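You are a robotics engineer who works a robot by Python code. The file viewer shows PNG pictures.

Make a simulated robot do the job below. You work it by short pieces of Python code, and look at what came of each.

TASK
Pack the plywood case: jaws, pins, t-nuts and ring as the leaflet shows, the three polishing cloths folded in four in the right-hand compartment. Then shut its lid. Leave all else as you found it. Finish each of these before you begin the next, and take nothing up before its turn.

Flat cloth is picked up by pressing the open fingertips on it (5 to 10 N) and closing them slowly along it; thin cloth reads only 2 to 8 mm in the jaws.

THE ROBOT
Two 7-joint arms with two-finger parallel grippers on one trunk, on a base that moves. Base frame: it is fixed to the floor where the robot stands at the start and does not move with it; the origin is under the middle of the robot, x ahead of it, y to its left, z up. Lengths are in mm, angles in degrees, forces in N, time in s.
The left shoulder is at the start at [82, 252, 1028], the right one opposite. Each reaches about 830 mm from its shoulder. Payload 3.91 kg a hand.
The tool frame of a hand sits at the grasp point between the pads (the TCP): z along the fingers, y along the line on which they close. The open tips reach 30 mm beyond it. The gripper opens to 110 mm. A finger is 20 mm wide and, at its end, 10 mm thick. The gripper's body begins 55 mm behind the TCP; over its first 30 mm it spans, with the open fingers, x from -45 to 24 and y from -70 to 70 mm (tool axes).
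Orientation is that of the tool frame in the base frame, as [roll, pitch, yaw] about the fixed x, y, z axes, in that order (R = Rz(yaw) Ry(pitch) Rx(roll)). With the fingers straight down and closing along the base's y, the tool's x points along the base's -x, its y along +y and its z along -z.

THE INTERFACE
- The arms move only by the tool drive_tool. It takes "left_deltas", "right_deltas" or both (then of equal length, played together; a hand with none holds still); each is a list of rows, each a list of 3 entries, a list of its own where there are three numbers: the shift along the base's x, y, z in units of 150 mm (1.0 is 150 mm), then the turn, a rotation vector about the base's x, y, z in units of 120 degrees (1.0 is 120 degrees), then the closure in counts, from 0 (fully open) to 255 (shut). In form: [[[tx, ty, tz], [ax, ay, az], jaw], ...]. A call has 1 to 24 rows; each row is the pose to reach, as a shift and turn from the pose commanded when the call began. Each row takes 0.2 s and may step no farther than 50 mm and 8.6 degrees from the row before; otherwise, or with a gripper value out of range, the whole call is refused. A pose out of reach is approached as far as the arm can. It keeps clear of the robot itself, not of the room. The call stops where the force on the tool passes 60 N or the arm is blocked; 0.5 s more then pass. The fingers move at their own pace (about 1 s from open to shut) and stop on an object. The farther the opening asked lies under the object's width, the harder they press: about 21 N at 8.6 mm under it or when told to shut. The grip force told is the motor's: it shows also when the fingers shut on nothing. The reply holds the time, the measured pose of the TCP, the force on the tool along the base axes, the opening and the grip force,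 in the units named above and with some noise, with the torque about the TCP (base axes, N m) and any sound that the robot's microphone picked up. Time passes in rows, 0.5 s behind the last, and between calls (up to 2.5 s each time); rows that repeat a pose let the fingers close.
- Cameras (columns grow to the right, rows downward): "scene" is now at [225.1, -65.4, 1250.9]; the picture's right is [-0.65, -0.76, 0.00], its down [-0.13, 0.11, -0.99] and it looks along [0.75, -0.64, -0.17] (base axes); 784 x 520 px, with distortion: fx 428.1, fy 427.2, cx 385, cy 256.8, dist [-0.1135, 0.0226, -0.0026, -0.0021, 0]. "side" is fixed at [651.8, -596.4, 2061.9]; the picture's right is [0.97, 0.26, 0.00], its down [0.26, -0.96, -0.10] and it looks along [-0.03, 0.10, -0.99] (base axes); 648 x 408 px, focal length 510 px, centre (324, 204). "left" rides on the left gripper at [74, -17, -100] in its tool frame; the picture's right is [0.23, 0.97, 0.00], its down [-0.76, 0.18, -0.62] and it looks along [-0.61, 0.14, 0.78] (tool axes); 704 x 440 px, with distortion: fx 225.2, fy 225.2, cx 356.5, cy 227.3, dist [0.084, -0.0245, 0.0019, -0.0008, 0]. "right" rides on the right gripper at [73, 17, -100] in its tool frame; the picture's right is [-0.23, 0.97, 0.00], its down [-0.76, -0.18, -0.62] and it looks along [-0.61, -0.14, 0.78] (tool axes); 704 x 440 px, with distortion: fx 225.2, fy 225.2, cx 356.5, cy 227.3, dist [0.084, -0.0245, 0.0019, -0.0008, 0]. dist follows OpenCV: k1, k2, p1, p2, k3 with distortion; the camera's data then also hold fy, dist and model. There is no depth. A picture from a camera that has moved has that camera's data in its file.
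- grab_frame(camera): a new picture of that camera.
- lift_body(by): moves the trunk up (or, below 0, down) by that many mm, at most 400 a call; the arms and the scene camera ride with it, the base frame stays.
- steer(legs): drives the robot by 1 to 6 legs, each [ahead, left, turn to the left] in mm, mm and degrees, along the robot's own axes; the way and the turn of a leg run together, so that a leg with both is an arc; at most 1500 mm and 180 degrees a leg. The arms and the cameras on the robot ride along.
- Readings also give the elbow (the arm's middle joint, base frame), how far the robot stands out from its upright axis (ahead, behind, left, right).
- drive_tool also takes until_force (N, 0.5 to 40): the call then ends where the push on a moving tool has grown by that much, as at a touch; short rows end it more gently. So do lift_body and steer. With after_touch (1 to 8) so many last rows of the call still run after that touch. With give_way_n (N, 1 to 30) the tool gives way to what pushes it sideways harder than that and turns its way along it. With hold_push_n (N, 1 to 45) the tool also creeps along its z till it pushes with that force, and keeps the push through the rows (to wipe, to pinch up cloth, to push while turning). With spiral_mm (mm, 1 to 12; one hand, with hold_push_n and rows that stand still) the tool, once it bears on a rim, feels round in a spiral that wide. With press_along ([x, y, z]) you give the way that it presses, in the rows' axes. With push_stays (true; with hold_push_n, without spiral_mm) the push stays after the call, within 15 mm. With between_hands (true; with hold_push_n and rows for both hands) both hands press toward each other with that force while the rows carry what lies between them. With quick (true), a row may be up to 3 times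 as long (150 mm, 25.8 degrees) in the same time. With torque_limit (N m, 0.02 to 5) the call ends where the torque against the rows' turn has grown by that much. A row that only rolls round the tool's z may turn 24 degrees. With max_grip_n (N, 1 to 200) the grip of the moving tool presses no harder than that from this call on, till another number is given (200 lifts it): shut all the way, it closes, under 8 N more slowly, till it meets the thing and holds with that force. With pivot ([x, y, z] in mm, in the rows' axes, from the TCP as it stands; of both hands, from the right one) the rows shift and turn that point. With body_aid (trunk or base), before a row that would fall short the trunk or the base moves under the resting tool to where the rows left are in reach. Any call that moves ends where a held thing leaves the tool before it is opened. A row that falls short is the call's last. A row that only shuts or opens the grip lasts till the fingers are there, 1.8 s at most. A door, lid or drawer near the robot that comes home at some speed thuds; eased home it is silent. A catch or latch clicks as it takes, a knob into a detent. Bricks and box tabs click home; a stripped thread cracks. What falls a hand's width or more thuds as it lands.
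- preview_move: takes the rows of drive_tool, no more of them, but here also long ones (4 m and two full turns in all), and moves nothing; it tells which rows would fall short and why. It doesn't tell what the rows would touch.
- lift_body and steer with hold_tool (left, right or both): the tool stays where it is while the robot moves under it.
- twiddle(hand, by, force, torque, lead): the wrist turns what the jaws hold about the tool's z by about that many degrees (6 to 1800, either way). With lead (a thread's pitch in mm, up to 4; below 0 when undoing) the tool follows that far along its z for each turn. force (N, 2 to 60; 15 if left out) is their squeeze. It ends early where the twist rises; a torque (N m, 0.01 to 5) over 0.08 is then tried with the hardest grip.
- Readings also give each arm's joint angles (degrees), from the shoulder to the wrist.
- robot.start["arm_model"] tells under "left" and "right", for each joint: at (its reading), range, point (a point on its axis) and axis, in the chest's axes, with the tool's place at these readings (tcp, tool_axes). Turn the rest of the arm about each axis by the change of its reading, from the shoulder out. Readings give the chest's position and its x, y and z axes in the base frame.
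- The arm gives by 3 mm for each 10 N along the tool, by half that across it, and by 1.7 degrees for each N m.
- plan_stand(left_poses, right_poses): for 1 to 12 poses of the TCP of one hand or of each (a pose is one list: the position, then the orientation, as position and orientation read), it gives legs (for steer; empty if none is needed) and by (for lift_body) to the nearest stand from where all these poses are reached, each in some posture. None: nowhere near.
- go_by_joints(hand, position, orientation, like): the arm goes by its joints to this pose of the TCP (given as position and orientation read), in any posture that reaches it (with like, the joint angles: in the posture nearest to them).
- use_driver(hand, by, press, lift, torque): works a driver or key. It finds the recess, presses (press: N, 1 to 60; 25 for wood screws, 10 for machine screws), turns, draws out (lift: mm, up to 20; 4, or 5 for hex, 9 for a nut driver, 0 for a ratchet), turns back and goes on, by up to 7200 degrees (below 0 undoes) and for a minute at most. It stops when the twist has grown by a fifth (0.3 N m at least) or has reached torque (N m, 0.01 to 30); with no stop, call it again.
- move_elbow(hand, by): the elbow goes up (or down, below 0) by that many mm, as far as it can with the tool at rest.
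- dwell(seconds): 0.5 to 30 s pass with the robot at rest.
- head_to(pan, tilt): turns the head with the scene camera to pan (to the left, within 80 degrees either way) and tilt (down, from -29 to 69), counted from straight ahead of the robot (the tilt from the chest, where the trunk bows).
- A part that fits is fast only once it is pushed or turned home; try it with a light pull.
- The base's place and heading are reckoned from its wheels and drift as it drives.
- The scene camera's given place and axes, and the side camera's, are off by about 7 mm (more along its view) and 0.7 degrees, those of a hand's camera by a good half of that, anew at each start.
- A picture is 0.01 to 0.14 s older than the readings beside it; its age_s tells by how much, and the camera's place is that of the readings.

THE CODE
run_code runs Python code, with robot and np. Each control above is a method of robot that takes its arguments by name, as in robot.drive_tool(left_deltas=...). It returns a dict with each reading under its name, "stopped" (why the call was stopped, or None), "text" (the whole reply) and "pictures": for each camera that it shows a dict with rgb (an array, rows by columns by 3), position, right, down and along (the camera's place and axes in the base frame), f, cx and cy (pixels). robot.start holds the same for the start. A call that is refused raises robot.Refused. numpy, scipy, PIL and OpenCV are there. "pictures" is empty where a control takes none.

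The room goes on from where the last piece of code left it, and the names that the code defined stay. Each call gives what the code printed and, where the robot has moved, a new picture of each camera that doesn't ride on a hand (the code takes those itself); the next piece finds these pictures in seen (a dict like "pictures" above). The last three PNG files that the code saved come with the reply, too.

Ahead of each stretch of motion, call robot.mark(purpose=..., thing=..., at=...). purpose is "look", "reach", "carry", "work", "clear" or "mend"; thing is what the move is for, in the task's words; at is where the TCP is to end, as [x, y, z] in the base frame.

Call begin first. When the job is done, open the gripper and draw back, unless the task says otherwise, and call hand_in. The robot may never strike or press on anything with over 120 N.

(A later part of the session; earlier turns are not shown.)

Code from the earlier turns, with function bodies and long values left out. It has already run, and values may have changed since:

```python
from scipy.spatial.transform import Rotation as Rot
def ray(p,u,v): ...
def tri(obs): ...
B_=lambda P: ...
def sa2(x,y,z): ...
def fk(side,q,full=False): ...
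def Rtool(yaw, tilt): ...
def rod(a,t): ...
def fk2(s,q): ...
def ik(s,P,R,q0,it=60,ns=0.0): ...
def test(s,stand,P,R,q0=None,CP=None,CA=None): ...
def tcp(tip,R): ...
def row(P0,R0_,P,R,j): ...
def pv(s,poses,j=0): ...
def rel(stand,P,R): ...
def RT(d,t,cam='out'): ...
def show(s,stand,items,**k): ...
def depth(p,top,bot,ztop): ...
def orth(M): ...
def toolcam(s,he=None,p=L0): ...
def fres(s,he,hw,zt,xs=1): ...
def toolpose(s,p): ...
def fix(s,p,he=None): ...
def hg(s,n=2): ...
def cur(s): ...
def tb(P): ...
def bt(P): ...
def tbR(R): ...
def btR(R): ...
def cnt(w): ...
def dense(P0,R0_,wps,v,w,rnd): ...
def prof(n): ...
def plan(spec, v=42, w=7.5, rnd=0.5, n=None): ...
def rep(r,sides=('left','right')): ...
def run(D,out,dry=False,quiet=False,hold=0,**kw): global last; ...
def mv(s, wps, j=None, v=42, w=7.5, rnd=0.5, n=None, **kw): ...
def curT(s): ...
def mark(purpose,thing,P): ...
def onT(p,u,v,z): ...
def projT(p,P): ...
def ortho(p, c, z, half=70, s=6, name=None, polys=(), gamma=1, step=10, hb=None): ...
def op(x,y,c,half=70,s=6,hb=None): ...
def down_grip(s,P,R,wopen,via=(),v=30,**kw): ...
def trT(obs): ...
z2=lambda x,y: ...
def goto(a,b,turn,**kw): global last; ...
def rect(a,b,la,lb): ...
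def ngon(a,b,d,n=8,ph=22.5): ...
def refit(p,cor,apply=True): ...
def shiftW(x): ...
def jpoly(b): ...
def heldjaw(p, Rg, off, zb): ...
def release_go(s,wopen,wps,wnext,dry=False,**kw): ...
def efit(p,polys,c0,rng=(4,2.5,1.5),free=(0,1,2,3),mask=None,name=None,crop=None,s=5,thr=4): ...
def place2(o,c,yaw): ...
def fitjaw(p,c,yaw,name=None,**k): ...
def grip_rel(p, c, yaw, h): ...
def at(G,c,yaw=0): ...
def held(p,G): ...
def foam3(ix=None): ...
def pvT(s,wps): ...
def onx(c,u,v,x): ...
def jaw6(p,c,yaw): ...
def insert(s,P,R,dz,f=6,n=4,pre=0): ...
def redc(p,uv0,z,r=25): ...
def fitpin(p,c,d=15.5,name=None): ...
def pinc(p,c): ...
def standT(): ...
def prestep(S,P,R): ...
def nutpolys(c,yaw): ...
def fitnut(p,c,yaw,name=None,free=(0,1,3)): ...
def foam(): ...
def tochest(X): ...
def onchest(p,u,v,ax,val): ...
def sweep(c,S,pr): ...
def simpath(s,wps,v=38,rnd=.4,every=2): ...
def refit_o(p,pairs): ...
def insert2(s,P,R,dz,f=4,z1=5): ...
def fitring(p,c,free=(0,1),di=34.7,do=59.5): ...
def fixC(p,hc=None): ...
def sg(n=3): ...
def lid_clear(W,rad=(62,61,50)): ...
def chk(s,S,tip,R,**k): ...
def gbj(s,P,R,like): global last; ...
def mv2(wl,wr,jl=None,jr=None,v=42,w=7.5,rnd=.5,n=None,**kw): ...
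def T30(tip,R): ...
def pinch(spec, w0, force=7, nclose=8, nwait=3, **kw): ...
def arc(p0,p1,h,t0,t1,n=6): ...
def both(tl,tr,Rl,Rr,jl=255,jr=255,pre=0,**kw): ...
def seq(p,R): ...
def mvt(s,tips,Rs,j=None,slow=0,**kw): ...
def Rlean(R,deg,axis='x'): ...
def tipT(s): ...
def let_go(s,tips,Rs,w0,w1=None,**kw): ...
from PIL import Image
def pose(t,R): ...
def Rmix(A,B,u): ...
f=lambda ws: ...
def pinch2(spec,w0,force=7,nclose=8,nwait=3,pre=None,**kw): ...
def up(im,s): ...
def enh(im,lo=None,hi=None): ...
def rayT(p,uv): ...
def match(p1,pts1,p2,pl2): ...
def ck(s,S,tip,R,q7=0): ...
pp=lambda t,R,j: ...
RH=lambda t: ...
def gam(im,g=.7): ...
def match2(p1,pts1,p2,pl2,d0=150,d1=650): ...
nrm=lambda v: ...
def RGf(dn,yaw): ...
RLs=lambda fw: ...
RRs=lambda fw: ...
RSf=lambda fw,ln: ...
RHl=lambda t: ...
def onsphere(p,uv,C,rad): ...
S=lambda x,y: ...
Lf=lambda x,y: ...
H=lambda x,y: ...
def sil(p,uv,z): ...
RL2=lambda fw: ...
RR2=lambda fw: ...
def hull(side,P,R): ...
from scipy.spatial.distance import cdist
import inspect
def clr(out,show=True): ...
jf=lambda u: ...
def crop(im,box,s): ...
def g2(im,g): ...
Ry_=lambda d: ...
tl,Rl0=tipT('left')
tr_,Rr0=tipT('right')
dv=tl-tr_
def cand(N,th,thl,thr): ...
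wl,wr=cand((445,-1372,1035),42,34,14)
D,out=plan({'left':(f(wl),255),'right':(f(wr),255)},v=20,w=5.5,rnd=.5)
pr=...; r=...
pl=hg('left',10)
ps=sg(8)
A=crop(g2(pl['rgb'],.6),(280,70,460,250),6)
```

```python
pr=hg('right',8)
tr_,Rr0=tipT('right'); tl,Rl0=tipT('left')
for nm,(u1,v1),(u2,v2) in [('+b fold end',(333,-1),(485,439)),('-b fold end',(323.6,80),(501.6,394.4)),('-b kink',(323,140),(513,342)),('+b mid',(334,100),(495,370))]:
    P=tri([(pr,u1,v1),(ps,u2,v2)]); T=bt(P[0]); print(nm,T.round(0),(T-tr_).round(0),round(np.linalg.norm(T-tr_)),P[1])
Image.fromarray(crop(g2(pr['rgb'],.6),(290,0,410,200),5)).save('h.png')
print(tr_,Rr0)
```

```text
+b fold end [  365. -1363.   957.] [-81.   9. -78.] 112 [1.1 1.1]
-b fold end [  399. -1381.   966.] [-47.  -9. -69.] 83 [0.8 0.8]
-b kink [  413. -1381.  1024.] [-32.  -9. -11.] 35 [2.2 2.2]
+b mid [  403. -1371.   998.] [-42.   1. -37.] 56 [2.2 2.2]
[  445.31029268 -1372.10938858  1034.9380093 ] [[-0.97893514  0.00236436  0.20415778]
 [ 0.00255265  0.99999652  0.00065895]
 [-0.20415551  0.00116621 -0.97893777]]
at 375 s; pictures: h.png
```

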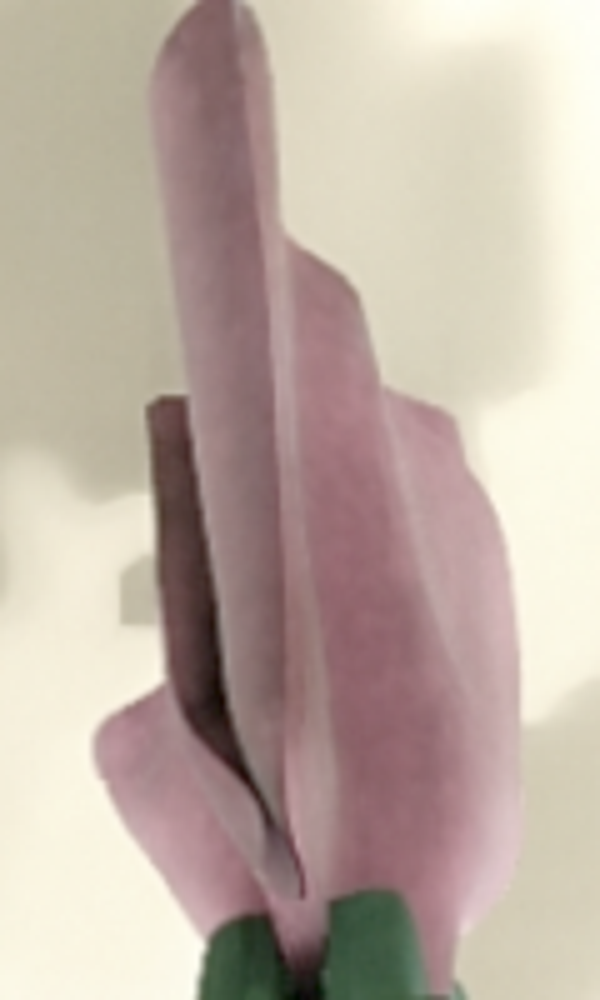

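```python
def RB(L,fw=0,yaw=0):
    s,c=np.sin(np.radians(L)),np.cos(np.radians(L)); z=np.array([0,-s,-c]); x=np.array([0,c,-s]); R=np.c_[x,np.cross(z,x),z]
    return Rot.from_euler('z',yaw,degrees=True).as_matrix()@Rot.from_euler('y',-fw,degrees=True).as_matrix()@R
tl,Rl0=tipT('left'); tr_,Rr0=tipT('right')
N=np.array([470,-1388,1068.]); RLg=RB(52); RRg=RB(8)
wl=[T30(tl-48*Rl0[:,2],Rl0),T30((545,-1320,1035),Rmix(Rl0,RLg,.4)),T30((505,-1262,1045),Rmix(Rl0,RLg,.8)),T30((472,-1255,1050),RLg)]
wr=[T30(tr_+[2,-2,4],Rr0),T30(tr_+(N-tr_)*.4,Rmix(Rr0,RRg,.25)),T30(tr_+(N-tr_)*.8,Rmix(Rr0,RRg,.7)),T30(N,RRg)]
jf=lambda u:cnt(45) if u<.3 else cnt(70)
D,out=plan({'left':(f(wl),jf),'right':(f(wr),255)},v=36,w=7,rnd=.5)
out['left']=[(D['left'][0],D['left'][1],cnt(45))]+out['left']+[out['left'][-1]]*0
out['right']=[(D['right'][0],D['right'][1],255)]+out['right']
clr(out)
for (Pl,Rl,jl),(Pr,Rr,jr) in zip(out['left'],out['right']):
    a=(bt(Pl)+30*btR(Rl)[:,2]);b=(bt(Pr)+30*btR(Rr)[:,2]);print(a.round(0),b.round(0),btR(Rr)[:,0].round(2))
run(D,out,dry=True)
simpath('left',wl,every=3)
# later poses: grip, turn to level, lay (stand (-40,-840) -> shift)
G=N+[0,52,-58]
dS=np.array([57+40,-1286+840,0])
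wl2=wl+[T30(G,RLg),T30(np.array((320,-803,995))+dS,RB(0))]+[T30(np.array((a,-803,z))+dS,RB(0,fw)) for a,z,fw in[(410,955,6),(500,914,12),(522,914,12)]]
wr2=wr+[T30(N,RRg),T30(np.array((320,-883,990))+dS,RB(-42))]+[T30(np.array((a,-883,z))+dS,RB(-42,fw)) for a,z,fw in[(410,952,6),(500,912,12),(522,912,12)]]
D2,out2=plan({'left':(f(wl2),255),'right':(f(wr2),255)},v=40,w=8,rnd=.3)
clr(out2); run(D2,out2,dry=True)
```

```text
[59 59 58 61 63 58 54 57 61 63 61 65 67 59 57 61 66 68]
[  496. -1372.   984.] [  445. -1372.  1035.] [-0.98  0.   -0.2 ]
[  500. -1372.   990.] [  446. -1373.  1036.] [-0.98  0.02 -0.2 ]
[  512. -1372.  1006.] [  449. -1375.  1040.] [-0.98  0.07 -0.2 ]
[  526. -1367.  1022.] [  451. -1376.  1043.] [-0.96  0.18 -0.2 ]
[  530. -1358.  1025.] [  453. -1377.  1046.] [-0.94  0.28 -0.19]
[  533. -1348.  1028.] [  455. -1378.  1048.] [-0.9   0.38 -0.19]
[  537. -1339.  1030.] [  457. -1380.  1050.] [-0.86  0.48 -0.18]
[  541. -1329.  1033.] [  458. -1381.  1052.] [-0.8   0.57 -0.18]
[  542. -1318.  1035.] [  460. -1382.  1054.] [-0.74  0.65 -0.17]
[  536. -1308.  1037.] [  461. -1383.  1056.] [-0.66  0.73 -0.17]
[  528. -1297.  1039.] [  463. -1384.  1058.] [-0.58  0.8  -0.16]
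[  521. -1286.  1041.] [  464. -1384.  1060.] [-0.49  0.86 -0.16]
[  513. -1275.  1043.] [  466. -1385.  1062.] [-0.39  0.91 -0.15]
[  505. -1265.  1045.] [  467. -1386.  1064.] [-0.29  0.94 -0.15]
[  494. -1260.  1047.] [  468. -1387.  1065.] [-0.19  0.97 -0.15]
[  482. -1257.  1049.] [  469. -1388.  1067.] [-0.09  0.99 -0.14]
[  474. -1256.  1050.] [  470. -1388.  1068.] [-0.02  0.99 -0.14]
[  472. -1255.  1050.] [  470. -1388.  1068.] [-0.    0.99 -0.14]
18 rows: left hand would fall short: row 3, 4 (row 3: the arm would meet the robot's body; short by 5.0 mm and 0.0 degrees; another posture of the arm reaches the last pose; with body_aid the robot looks for a place from which the rows are in reach)
0 [  519. -1372.  1014.] 0 [121. -13. -97.  42. -48. 109.  60.] elb [  436. -1138.  1169.] cam [  639. -1355.  1047.] [218, 219, 373]
3 [  549. -1352.  1049.] 0 [124. -10. -98.  38. -42. 109.  65.] elb [  440. -1118.  1187.] cam [  664. -1311.  1079.] [206, 205, 327]
6 [  559. -1312.  1056.] 0 [124.   8. -94.  60. -39.  92.  85.] elb [  452. -1014.  1186.] cam [  652. -1231.  1078.] [146, 128, 238]
9 [  535. -1272.  1061.] 0 [121.  27. -89.  87. -43.  73. 108.] elb [ 429. -906. 1172.] cam [  591. -1160.  1075.] [154, 93, 161]
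12 [  501. -1238.  1066.] 0 [122.  43. -90. 110. -51.  53. 132.] elb [ 382. -825. 1173.] cam [  512. -1113.  1073.] [199, 113, 139]
15 [  472. -1231.  1068.] 0 [130.  50. -99. 123. -59.  38. 152.] elb [ 353. -797. 1198.] cam [  455. -1107.  1072.] [234, 154, 171]
[59 59 62 65 57 56 61 64 62 66 70 60 57 61 53 48 43 39 37 37 38 41 40 38 39 39 39 40 41 41]
30 rows: left hand would fall short: row 2 (row 2: the arm would meet the robot's body; short by 9.0 mm and 0.0 degrees; another posture of the arm reaches the last pose; with body_aid the robot looks for a place from which the rows are in reach)
at 375 s; pictures: scene, side
```

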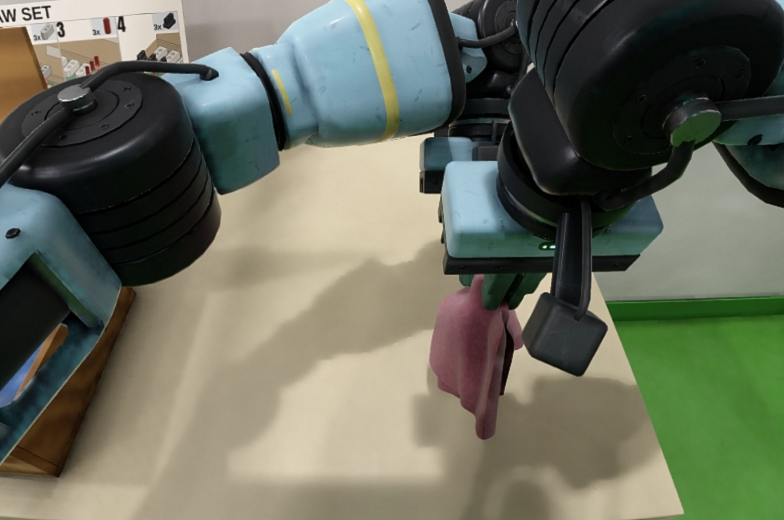

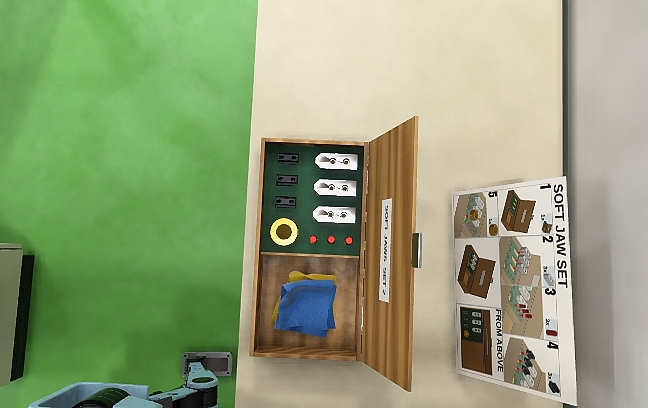

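```python
wl=[T30(tl+[30,4,14],Rmix(Rl0,RLg,.06)),T30((542,-1318,1020),Rmix(Rl0,RLg,.42)),T30((505,-1262,1042),Rmix(Rl0,RLg,.8)),T30((472,-1255,1050),RLg)]
wr=[T30(tr_+[-4,-2,6],Rr0),T30(tr_+(N-tr_)*.35,Rmix(Rr0,RRg,.25)),T30(tr_+(N-tr_)*.8,Rmix(Rr0,RRg,.7)),T30(N,RRg)]
D,out=plan({'left':(f(wl),jf),'right':(f(wr),255)},v=34,w=7,rnd=.5)
out['left']=[(D['left'][0],D['left'][1],cnt(45))]+out['left']
out['right']=[(D['right'][0],D['right'][1],255)]+out['right']
clr(out)
r=run(D,out,dry=True)
```

```text
[59 63 72 76 72 63 62 65 67 64 67 72 62 58 61 66 68]
17 rows: every row is in reach
at 375 s; pictures: scene, side
```

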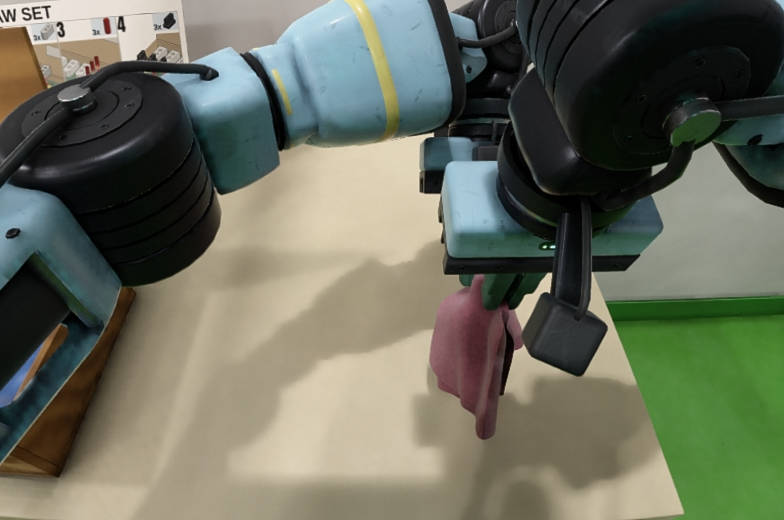

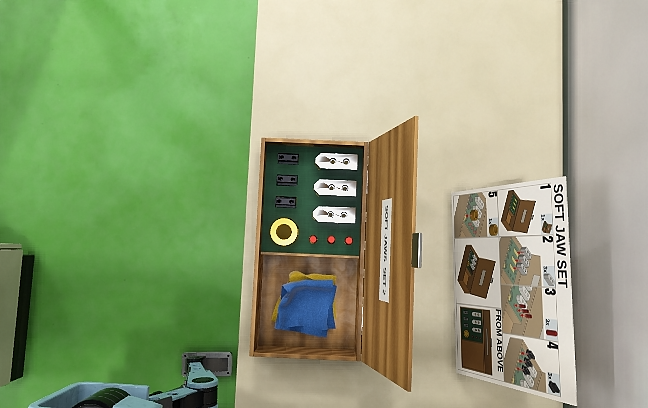

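```python
mark('mend','pink polishing cloth',wl[-1][0])
r=run(D,out)
pl=hg('left',6); pr=hg('right',6); ps=sg(4)
Image.fromarray(np.vstack([pl['rgb'],pr['rgb']])).save('h.png')
print(tipT('left')[0],tipT('right')[0])
```

```text
t 379.6 stopped None []
  left T [  472.3 -1230.2  1067.4] F [0.4, 0.0, -0.4] M [-0.04, 0.04, -0.03] w 70.2 g 0.0 q [124.6, 50.2, -92.7, 123.1, -62.9, 41.5, 153.8] elb [ 355. -796. 1180.]
  right T [  469.9 -1384.5  1096.9] F [0.1, -0.8, -0.3] M [0.12, 0.01, 0.03] w 4.4 g 21.0 q [140.9, 26.4, -93.8, 109.5, -67.8, 97.8, -8.3] elb [  400. -1658.  1275.]
[  472.27030398 -1254.97664088  1049.9253744 ] [  469.45635077 -1388.49072214  1067.22805028]
at 380 s; pictures: scene, side, h.png
```

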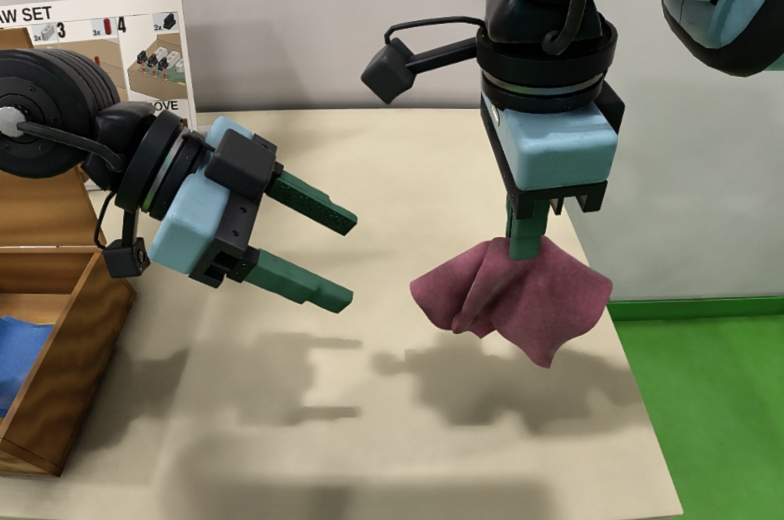

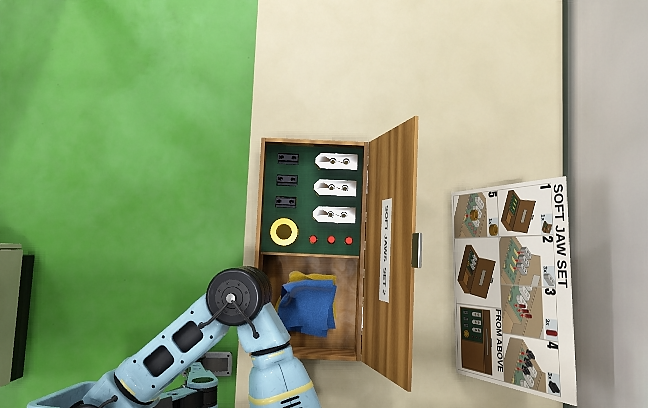

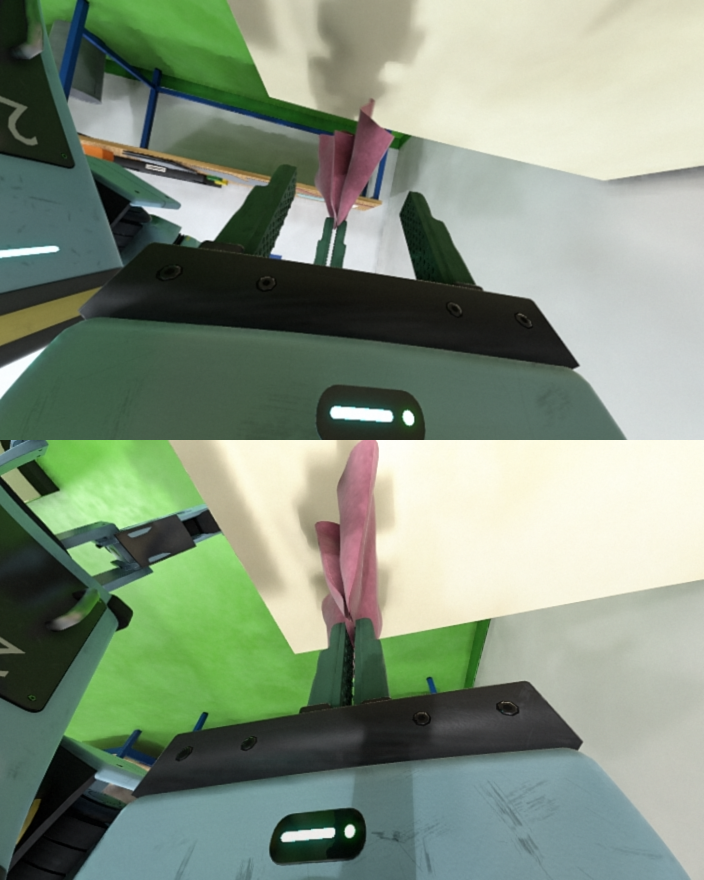

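```python
pl=hg('left',10); pr=hg('right',10); ps=sg(10)
Image.fromarray(crop(g2(ps['rgb'],.65),(400,215,625,380),6)).save('s.png')
A=crop(g2(pl['rgb'],.6),(300,85,410,245),6); B=crop(g2(pr['rgb'],.8),(295,0,405,200),5)
H=np.zeros((1000,A.shape[1]+B.shape[1],3),np.uint8); H[:A.shape[0],:A.shape[1]]=A; H[:,A.shape[1]:]=B
Image.fromarray(H).save('h.png')
print(bt(pl['position']).round(0),bt(pr['position']).round(0),bt(ps['position']).round(0))
```

```text
[  459. -1109.  1072.] [  489. -1297.  1187.] [  253. -1282.  1306.]
at 380 s; pictures: s.png, h.png
```

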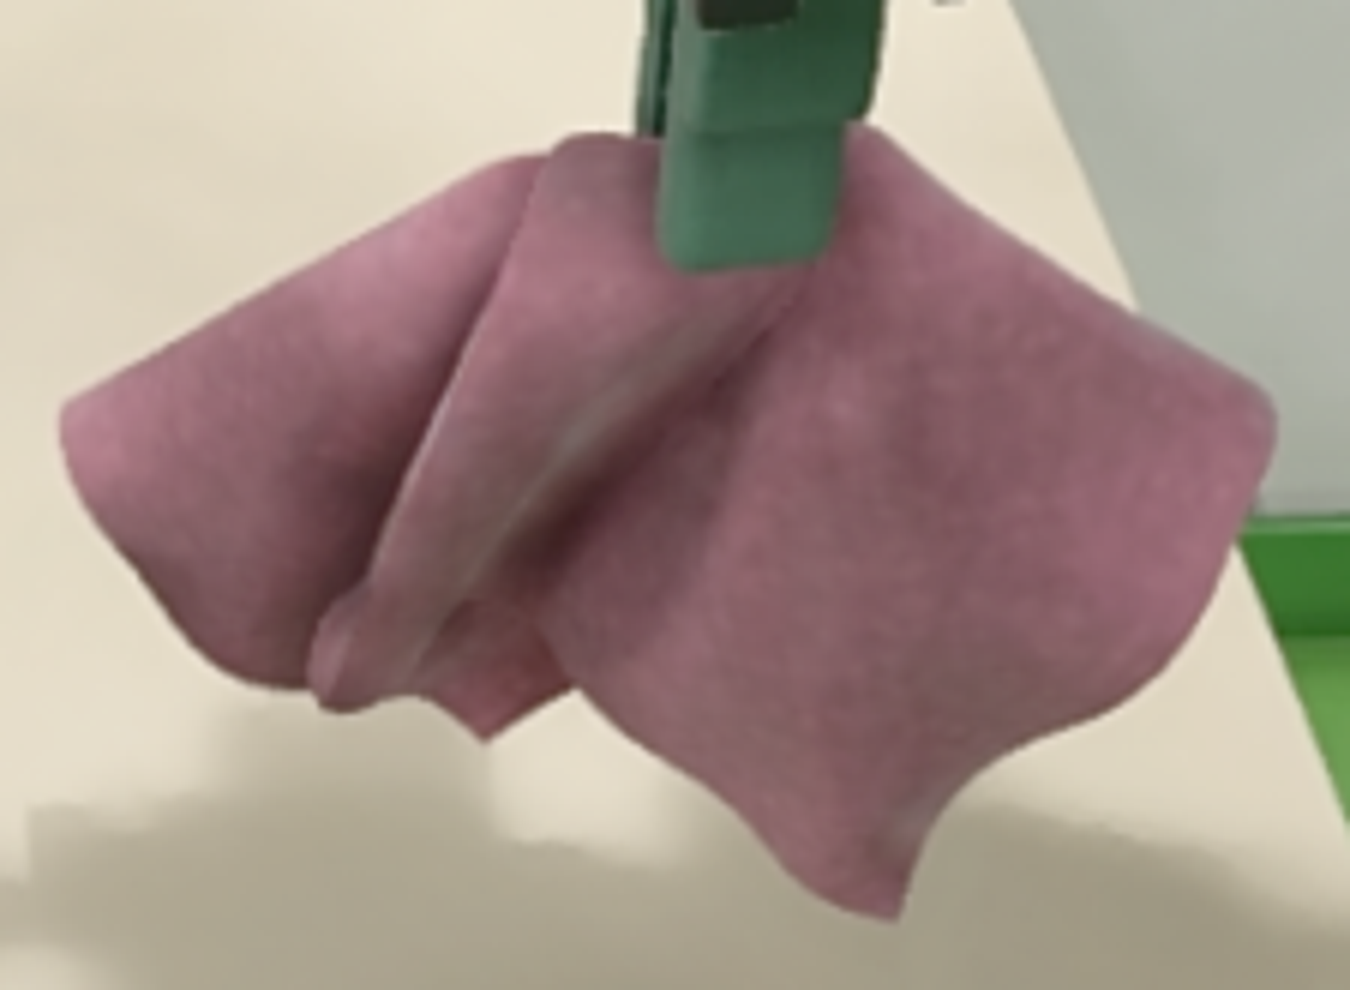

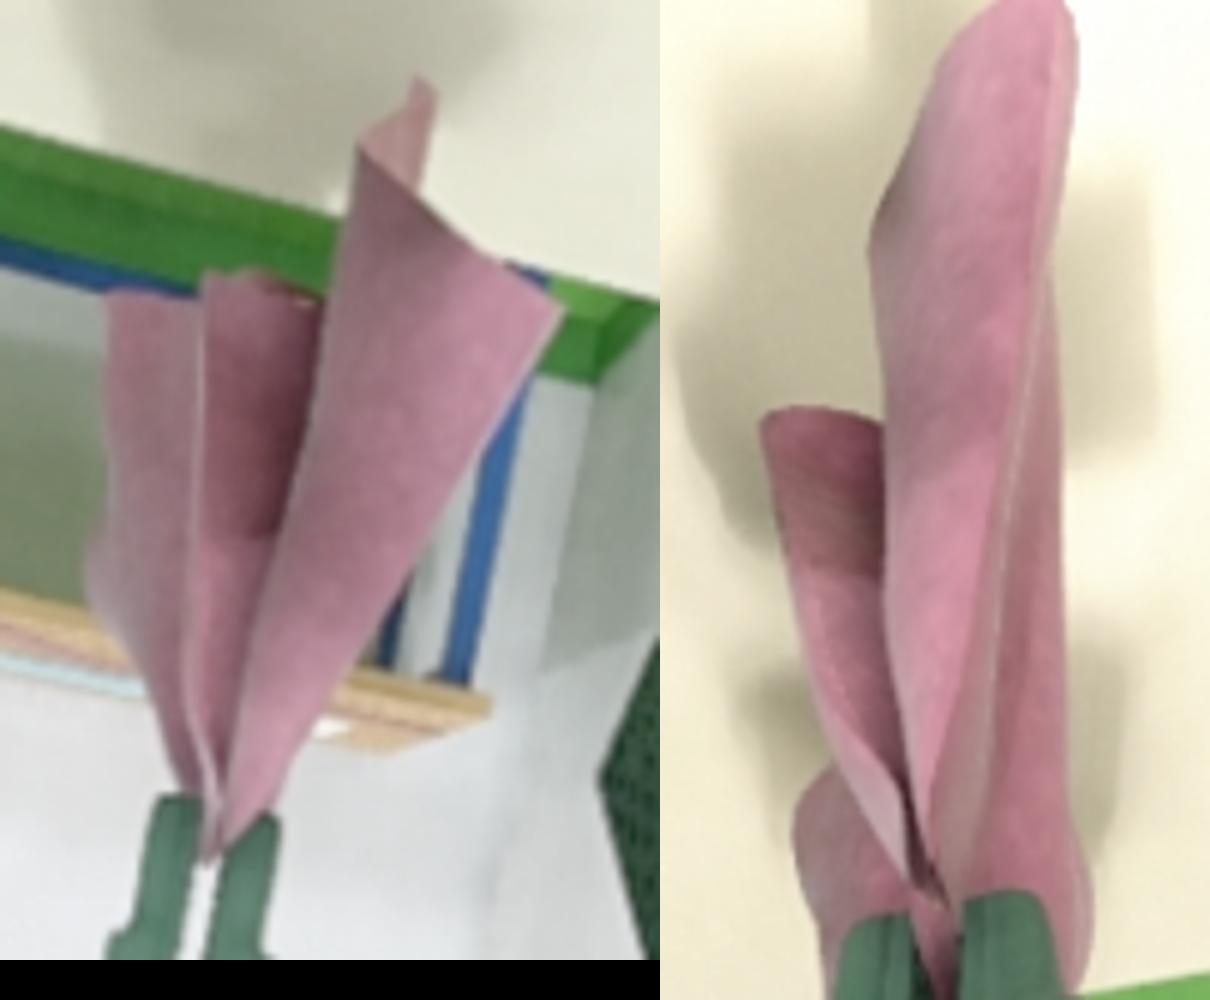

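```python
tr_,Rr0=tipT('right')
S=lambda x,y:(ps,400+x/6,215+y/6); Lc=lambda x,y:(pl,300+x/6,85+y/6); Rc=lambda x,y:(pr,295+(x-660)/5,y/5)
F={'far tube end':[S(62,415),Lc(562,308),Rc(1045,-10)],
 'far bottom bend':[S(240,680),Lc(358,148),Rc(872,245)],
 'bottom corner 1':[S(487,742),Lc(420,77)],
 'near tube end A':[S(325,705),Lc(205,272),Rc(765,420)],
 'near tube end B':[S(335,600),Lc(300,290),Rc(860,415)],
 'near bulge end':[S(405,693),Lc(105,292)],
 'near root kink':[S(560,140),Lc(205,780),Rc(895,800)],
 'far root kink':[S(510,155),Lc(262,820),Rc(935,790)],
}
for k,v in F.items():
    P,e=tri(v); T=bt(P); print(k,T.round(0),(T-tr_).round(0),round(np.linalg.norm(T-tr_)),e)
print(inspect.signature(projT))
for nm,p in (('s',ps),('l',pl),('r',pr)): print(nm,projT(p,tr_))
```

```text
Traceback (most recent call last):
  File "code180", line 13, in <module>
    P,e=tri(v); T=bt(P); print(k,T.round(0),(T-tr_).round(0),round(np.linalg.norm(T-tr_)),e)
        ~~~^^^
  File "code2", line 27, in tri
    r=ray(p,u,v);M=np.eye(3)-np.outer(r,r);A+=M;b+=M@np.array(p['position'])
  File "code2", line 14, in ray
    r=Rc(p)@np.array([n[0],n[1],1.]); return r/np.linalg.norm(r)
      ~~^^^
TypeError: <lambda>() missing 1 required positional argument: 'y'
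at 380 s; pictures: none, as the robot has not moved
```

```python
def Rc(p): return np.c_[p['right'],p['down'],p['along']]
import types,dis
for nm,fn in list(globals().items()):
    if isinstance(fn,types.FunctionType):
        def gl(c):
            s={i.argval for i in dis.get_instructions(c) if i.opname=='LOAD_GLOBAL'}
            for k in c.co_consts:
                if isinstance(k,types.CodeType): s|=gl(k)
            return s
        u=gl(fn.__code__)&{'S','F','Lc','H','A','B','C','N','G','crop','g2','clr','cand','RB','dv','cam','path','dS','a','b'}
        if u: print(nm,u)
_s=lambda x,y:(ps,400+x/6,215+y/6); _l=lambda x,y:(pl,300+x/6,85+y/6); _r=lambda x,y:(pr,295+(x-660)/5,y/5)
FF={'far tube end':[_s(62,415),_l(562,308),_r(1045,-10)],
 'far bottom bend':[_s(240,680),_l(358,148),_r(872,245)],
 'bottom corner 1':[_s(487,742),_l(420,77)],
 'near tube end A':[_s(325,705),_l(205,272),_r(765,420)],
 'near tube end B':[_s(335,600),_l(300,290),_r(860,415)],
 'near bulge end':[_s(405,693),_l(105,292)],
 'near root kink':[_s(560,140),_l(205,780),_r(895,800)],
 'far root kink':[_s(510,155),_l(262,820),_r(935,790)],
}
for k,v in FF.items():
    P,e=tri(v); T=bt(P); print(k,T.round(0),(T-tr_).round(0),round(np.linalg.norm(T-tr_)),e)
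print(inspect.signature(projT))
for nm,p in (('s',ps),('l',pl),('r',pr)): print(nm,projT(p,tr_))
```

```text
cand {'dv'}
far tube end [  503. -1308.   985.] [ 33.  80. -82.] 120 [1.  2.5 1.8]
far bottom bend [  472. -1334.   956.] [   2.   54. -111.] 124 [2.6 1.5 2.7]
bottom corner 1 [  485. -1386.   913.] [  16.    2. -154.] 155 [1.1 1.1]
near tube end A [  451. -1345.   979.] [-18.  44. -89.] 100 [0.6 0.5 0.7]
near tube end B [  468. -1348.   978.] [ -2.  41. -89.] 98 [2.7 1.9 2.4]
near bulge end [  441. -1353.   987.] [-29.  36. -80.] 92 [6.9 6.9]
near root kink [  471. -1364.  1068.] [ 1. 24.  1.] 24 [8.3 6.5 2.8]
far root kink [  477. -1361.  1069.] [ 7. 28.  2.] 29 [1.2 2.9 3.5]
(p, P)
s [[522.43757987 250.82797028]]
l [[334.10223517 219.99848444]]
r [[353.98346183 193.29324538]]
at 380 s; pictures: none, as the robot has not moved
```

```python
def onA(p,u,v,a):
    c=bt(p['position']); d=bt(np.array(p['position'])+ray(p,u,v))-c
    return c+d*(a-c[0])/d[0]
for nm,(x,y),aa in [('spine end',(1275,415),470),('spine root',(865,125),470),('ridge left',(640,135),470),('near root',(565,138),468),('far root',(510,155),474),('corner2',(897,920),455),('corner2',(897,920),470),('corner1',(487,742),485),('bulge end',(405,693),442),('groove',(480,600),462),('groove',(480,600),470)]:
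    print(nm,(onA(ps,400+x/6,215+y/6,aa)-tr_).round(0))
# face-on view in the plane a=470
bs=np.arange(-1270,-1510,-.25); zs=np.arange(1110,890,-.25)
Bm,Zm=np.meshgrid(bs,zs); Pp=np.c_[np.full(Bm.size,470.),Bm.ravel(),Zm.ravel()]
uv=np.array(projT(ps,Pp)).reshape(Bm.shape+(2,)).astype(np.float32)
import cv2
im=cv2.remap(g2(ps['rgb'],.65),uv[...,0],uv[...,1],cv2.INTER_CUBIC)
Image.fromarray(im).save('s.png')
```

```text
spine end [  1. -91. -44.]
spine root [  1. -13.  16.]
ridge left [ 1. 15. 14.]
near root [-1. 25. 16.]
far root [ 5. 29.  6.]
corner2 [ -14.  -70. -169.]
corner2 [   1.  -83. -200.]
corner1 [  16.    2. -156.]
bulge end [-27.  36. -69.]
groove [ -7.  21. -76.]
groove [  1.  18. -88.]
at 380 s; pictures: s.png
```

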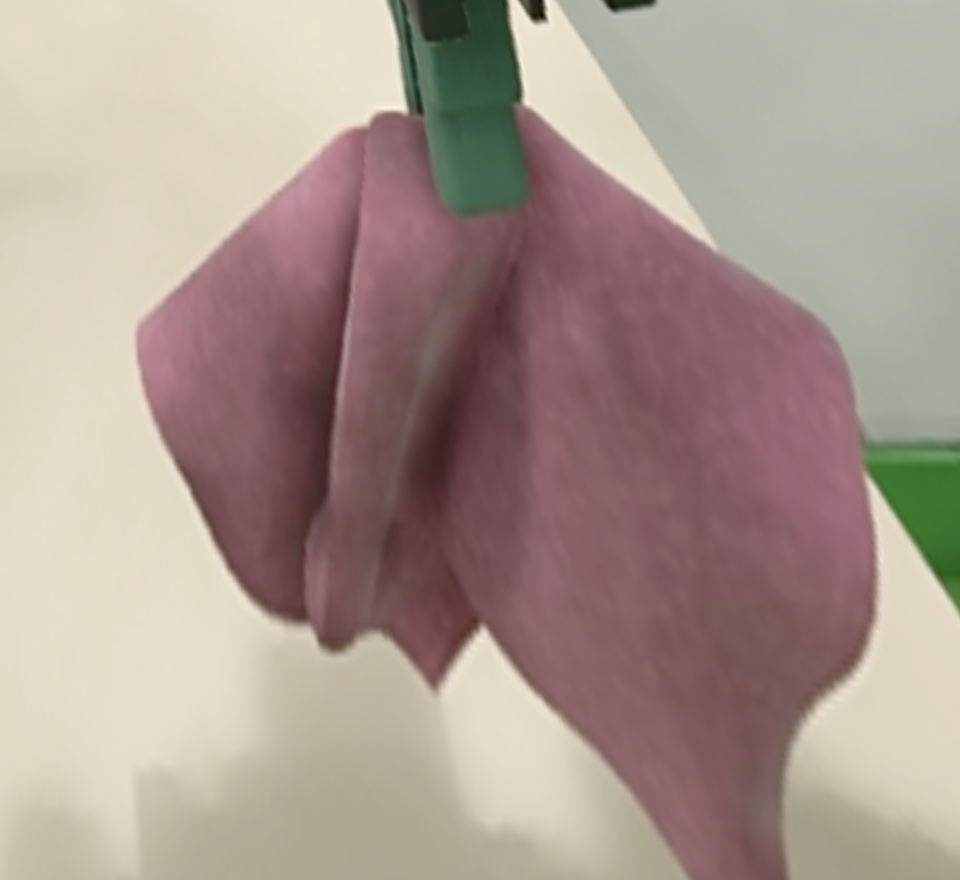

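```python
ph=np.radians(22); m_=np.array([0,.375,-.927]); m_/=np.linalg.norm(m_); n_=np.array([0,-m_[2],m_[1]])
zt=-np.cos(ph)*n_+np.sin(ph)*np.array([1,0,0]); RG=np.c_[m_,np.cross(zt,m_),zt]
GT=tr_+np.array([6,35,-74.5])
wl=[T30(GT-52*zt,RG),T30(GT,RG)]
D,out=plan({'left':(f(wl),cnt(92))},v=28,w=7,rnd=.4)
Pr_,Rr_=cur('right')
print([round(cdist(hull('left',P,R),hull('right',Pr_,Rr_)).min()) for P,R,j in out['left']])
for P,R,j in out['left']: print((bt(P)+30*btR(R)[:,2]).round(0))
r=run(D,out,dry=True); simpath('left',wl,every=2)
```

```text
[67, 67, 68, 73, 81, 87, 88, 88, 87]
[  472. -1258.  1048.]
[  469. -1265.  1043.]
[  466. -1277.  1034.]
[  462. -1289.  1025.]
[  459. -1301.  1017.]
[  460. -1316.  1008.]
[  468. -1337.  1000.]
[  474. -1349.   994.]
[  475. -1353.   993.]
9 rows: every row is in reach
0 [  471. -1234.  1066.] 0 [127.  50. -96. 124. -64.  38. 155.] elb [ 354. -796. 1188.] cam [  452. -1110.  1068.] [230, 156, 174]
2 [  460. -1254.  1048.] 0 [ 154.   39. -133.  132.  -64.   -0.  161.] elb [ 348. -838. 1297.] cam [  425. -1134.  1034.] [267, 190, 204]
4 [  448. -1281.  1024.] 0 [ 138.   39. -125.  139.   -8.  -26.   97.] elb [ 381. -841. 1234.] cam [  397. -1171.   992.] [216, 200, 242]
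6 [  462. -1322.  1006.] 0 [ 118.   36. -108.  133.    7.  -32.   74.] elb [ 407. -860. 1148.] cam [  408. -1214.   970.] [168, 168, 257]
7 [  464. -1328.  1003.] 0 [ 113.   36. -103.  132.   11.  -32.   66.] elb [ 407. -861. 1125.] cam [  411. -1220.   967.] [162, 163, 259]
at 380 s; pictures: scene, side
```

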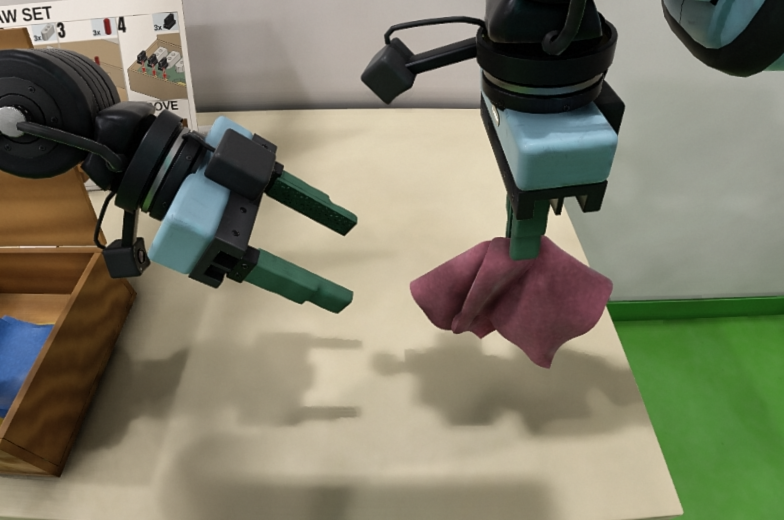

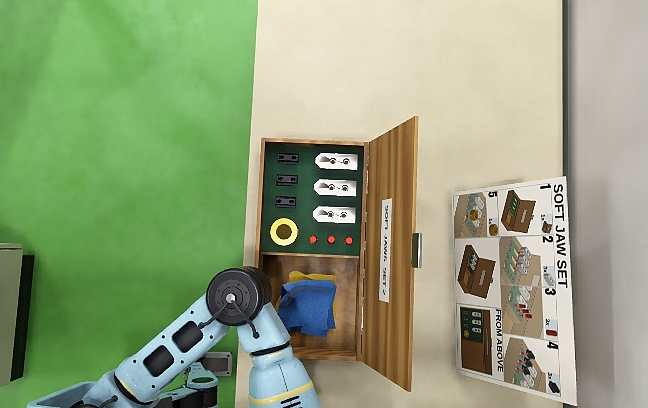

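```python
Yw=Rot.from_euler('z',-22,degrees=True).as_matrix()
RG=RB(58,yaw=1); GT=tr_+Yw@(np.array([6,35,-74.5])+3*m_)
wl=[T30(GT-62*RG[:,2]+[0,8,0],RG),T30(GT-30*RG[:,2],RG),T30(GT,RG)]
wr=[T30(tr_,Rmix(Rr0,Yw@Rr0,.6)),T30(tr_,Yw@Rr0),T30(tr_,Yw@Rr0)]
D,out=plan({'left':(f(wl),cnt(92))},v=20,w=7,rnd=.4)
n=len(out['left']); Pr_,Rr_=cur('right'); D['right']=(Pr_,Rr_)
us=np.clip((np.arange(n)+1)/(n-3),0,1); us=us*us*(3-2*us)
out['right']=[pp(tr_,Rmix(Rr0,Yw@Rr0,u),255) for u in us]
clr(out)
for (P,R,j),u in zip(out['left'],us): print((bt(P)+30*btR(R)[:,2]).round(0),round(u,2))
r=run(D,out,dry=True); simpath('left',wl,every=2)
if 'every row' in r['text']:
    mark('mend','pink polishing cloth',wl[-1][0])
    r=run(D,out)
    pl=hg('left',6); pr=hg('right',6); ps=sg(6)
    Image.fromarray(crop(g2(ps['rgb'],.65),(380,200,635,390),5)).save('s.png')
    A=crop(g2(pl['rgb'],.6),(250,40,470,290),3); B=crop(g2(pr['rgb'],.8),(240,0,460,250),3)
    Image.fromarray(np.hstack([A,B])).save('h.png')
```

```text
[66 64 63 66 66 65 65 67 68]
[  473. -1258.  1048.] 0.07
[  477. -1267.  1042.] 0.26
[  482. -1282.  1033.] 0.5
[  487. -1296.  1023.] 0.74
[  488. -1313.  1015.] 0.93
[  488. -1329.  1007.] 1.0
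[  488. -1345.   998.] 1.0
[  488. -1354.   992.] 1.0
[  489. -1357.   990.] 1.0
9 rows: every row is in reach
0 [  474. -1237.  1065.] 0 [126.  49. -96. 123. -62.  39. 153.] elb [ 358. -800. 1186.] cam [  457. -1112.  1067.] [226, 151, 171]
2 [  487. -1279.  1035.] 0 [ 127.   42. -104.  120.  -61.   25.  150.] elb [ 385. -831. 1189.] cam [  467. -1155.  1027.] [201, 142, 178]
4 [  488. -1326.  1009.] 0 [ 134.   30. -117.  116.  -48.   12.  141.] elb [ 412. -889. 1226.] cam [  469. -1202.  1000.] [185, 149, 209]
5 [  488. -1332.  1006.] 0 [ 136.   28. -120.  115.  -39.    9.  133.] elb [ 414. -899. 1235.] cam [  469. -1208.   997.] [185, 152, 214]
t 382.2 stopped None []
  left T [  488.1 -1330.5  1004.6] F [0.2, 0.3, -0.8] M [-0.1, 0.0, -0.02] w 92.2 g 0.0 q [120.1, 33.4, -101.8, 115.7, -77.1, 22.8, 163.3] elb [ 415. -874. 1160.]
  right T [  471.4 -1384.6  1097.2] F [0.0, -0.5, -0.6] M [0.07, -0.01, 0.03] w 4.2 g 20.8 q [142.9, 26.1, -96.7, 107.3, -64.0, 96.2, 10.8] elb [  397. -1656.  1283.]
at 382 s; pictures: scene, side, s.png, h.png
```

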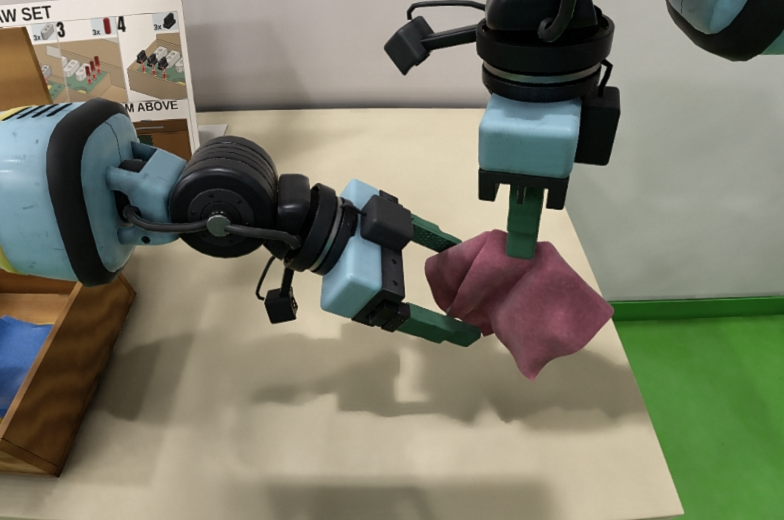

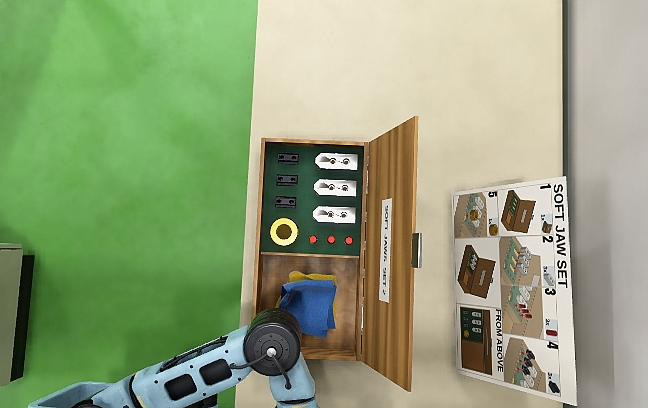

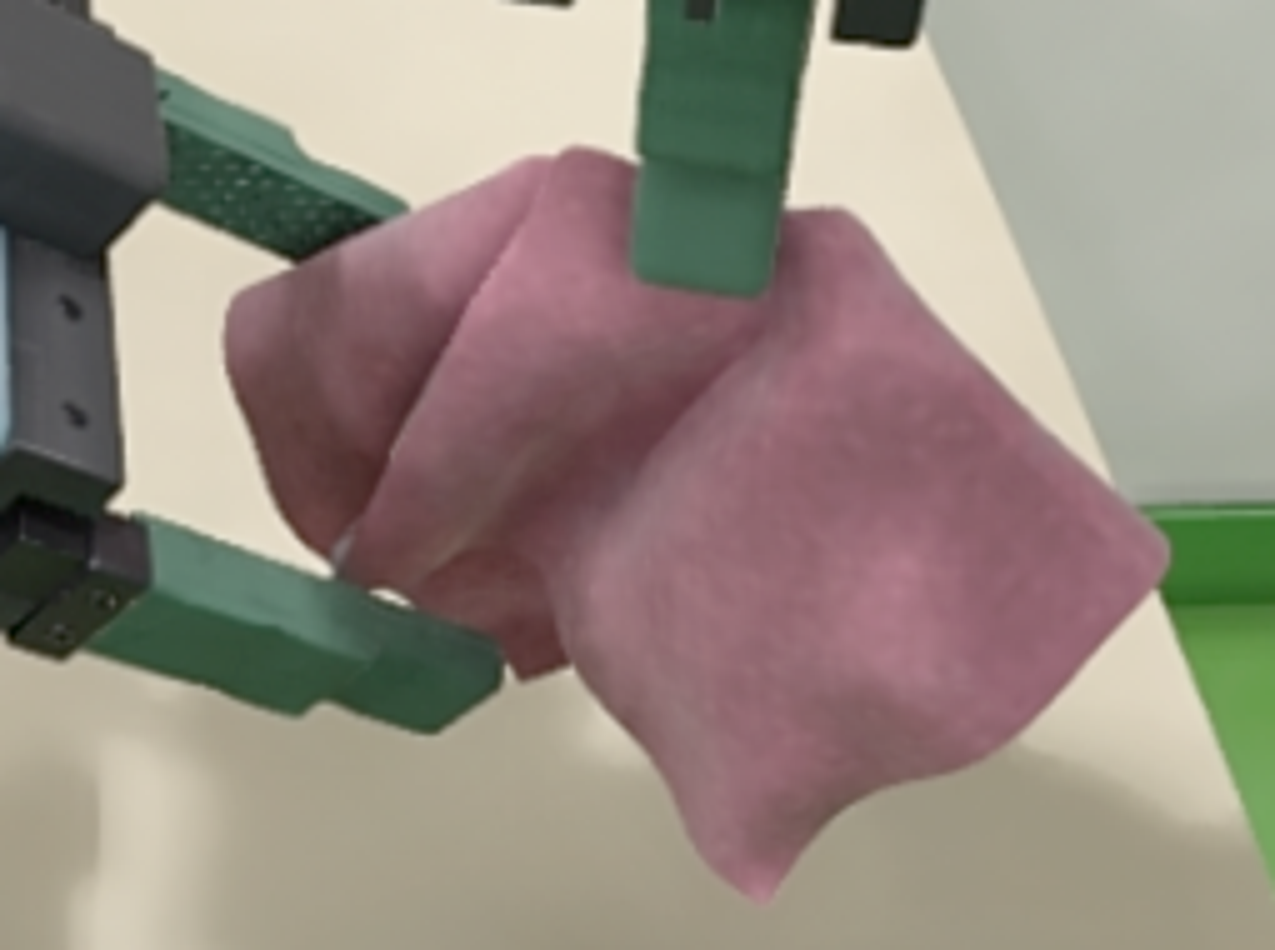

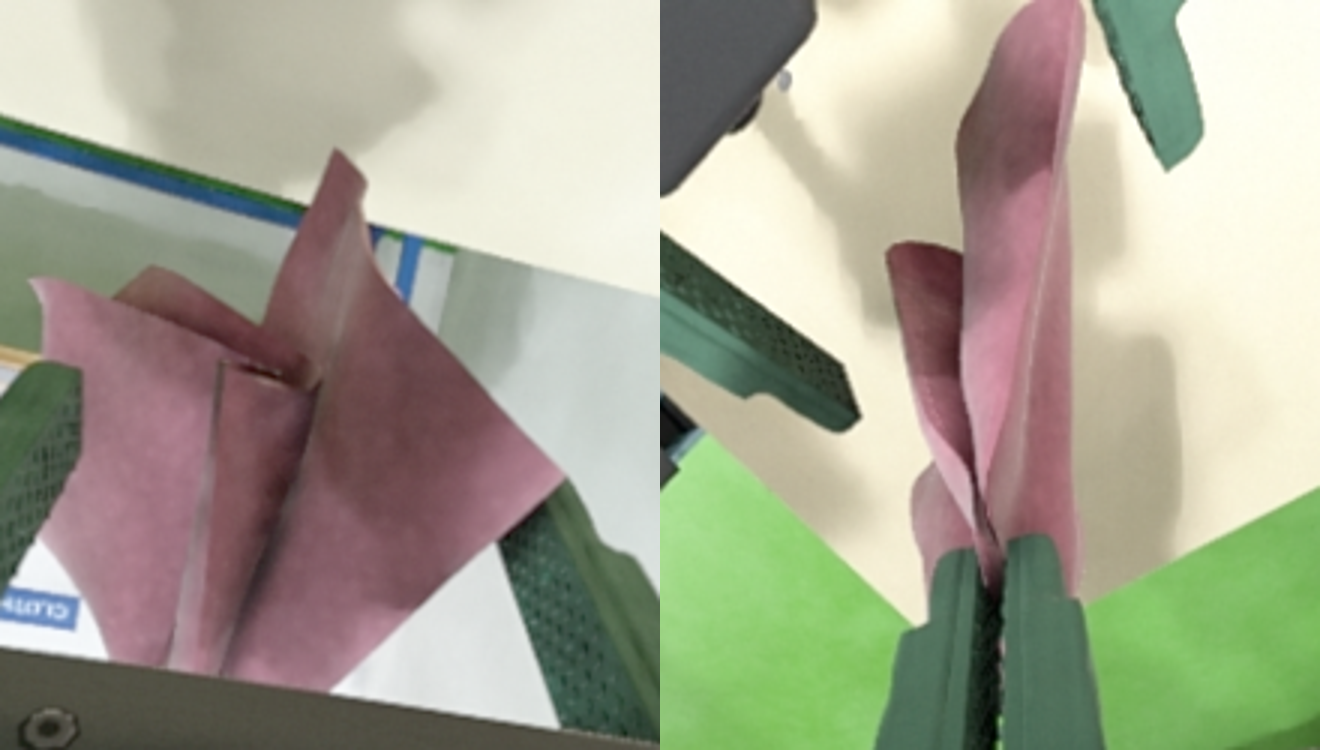

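```python
tl,Rl0=tipT('left'); tr_,Rr0=tipT('right')
_s=lambda x,y:(ps,380+x/5,200+y/5); _l=lambda x,y:(pl,250+x/3,40+y/3); _r=lambda x,y:(pr,240+(x-660)/3,y/3)
FF={'near crest end':[_s(335,572),_l(220,362),_r(889,250)],
 'near inner end':[_l(305,388),_r(962,254)],
 'far crest end':[_s(232,300),_l(565,478)],
 'far crest end3':[_s(232,300),_l(565,478),_r(1070,-8)],
 'near root':[_s(565,150),_r(975,500)],
 'corner far':[_s(522,680),_l(337,148)],
 'corner near outer':[_s(765,905),_l(30,280)],
 'L far fingertip':[_s(405,212),_r(1168,168)],
 'L near fingertip':[_s(502,660),_r(845,430)],
}
for k,v in FF.items():
    P,e=tri(v); T=bt(P); print(k,'relR',(T-tr_).round(0),'left tool (from tips)',(Rl0.T@(T-tl)).round(0),e)
print('right tips in left tool',(Rl0.T@(tr_-tl)).round(0))
```

```text
near crest end relR [ -0.  48. -90.] left tool (from tips) [ 19. -19.  -9.] [2.  1.7 0.6]
near inner end relR [ 15.  36. -91.] left tool (from tips) [14. -4.  3.] [1. 1.]
far crest end relR [ 62.  63. -82.] left tool (from tips) [ 20.  43. -25.] [0.1 0.1]
far crest end3 relR [ 62.  62. -82.] left tool (from tips) [ 20.  43. -23.] [1.2 0.6 1.5]
near root relR [11. 24. 11.] left tool (from tips) [-79.  -8. -41.] [0.8 0.8]
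corner far relR [  17.   -1. -154.] left tool (from tips) [47. -3. 67.] [0.2 0.2]
corner near outer relR [ -56.  -26. -111.] left tool (from tips) [ -1. -76.  65.] [0.6 0.6]
L far fingertip relR [ 64.  30. -59.] left tool (from tips) [-17.  45.  -9.] [1.1 1.1]
L near fingertip relR [-33.  27. -63.] left tool (from tips) [-14. -52.  -5.] [0.2 0.2]
right tips in left tool [-82. -20. -16.]
at 382 s; pictures: none, as the robot has not moved
```

```python
Yw=Rot.from_euler('z',-10,degrees=True).as_matrix()
GT2=tl+np.array([16,0,0])+4*Rl0[:,2]+1*Rl0[:,0]
D={'left':cur('left'),'right':cur('right')}
us=[.3,.75,1,1,1,1,1,1]; ws=[92,88,76,58,40,24,10,None]
out={'left':[pp(tl+(GT2-tl)*u,Rl0,cnt(w) if w else 255) for u,w in zip(us,ws)],'right':[pp(tr_,Rmix(Rr0,Yw@Rr0,u),255) for u in us]}
mark('mend','pink polishing cloth',T30(GT2,Rl0)[0])
r=run(D,out)
pl=hg('left',6); pr=hg('right',6); ps=sg(6)
Image.fromarray(crop(g2(ps['rgb'],.65),(380,200,635,390),5)).save('s.png')
A=crop(g2(pl['rgb'],.6),(250,40,470,290),3); B=crop(g2(pr['rgb'],.8),(240,0,460,250),3)
Image.fromarray(np.hstack([A,B])).save('h.png')
```

```text
t 386.0 stopped None []
  left T [  504.2 -1333.7  1001.7] F [0.2, 0.3, -0.8] M [-0.11, -0.02, -0.05] w 10.3 g 20.4 q [117.9, 32.4, -99.6, 111.9, -73.7, 24.9, 158.4] elb [ 418. -880. 1150.]
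  right T [  472.2 -1384.9  1097.8] F [0.5, -0.8, -0.7] M [0.12, 0.06, 0.02] w 4.2 g 20.8 q [143.4, 26.2, -97.6, 106.5, -62.6, 95.6, 19.5] elb [  395. -1656.  1285.]
at 386 s; pictures: scene, side, s.png, h.png
```

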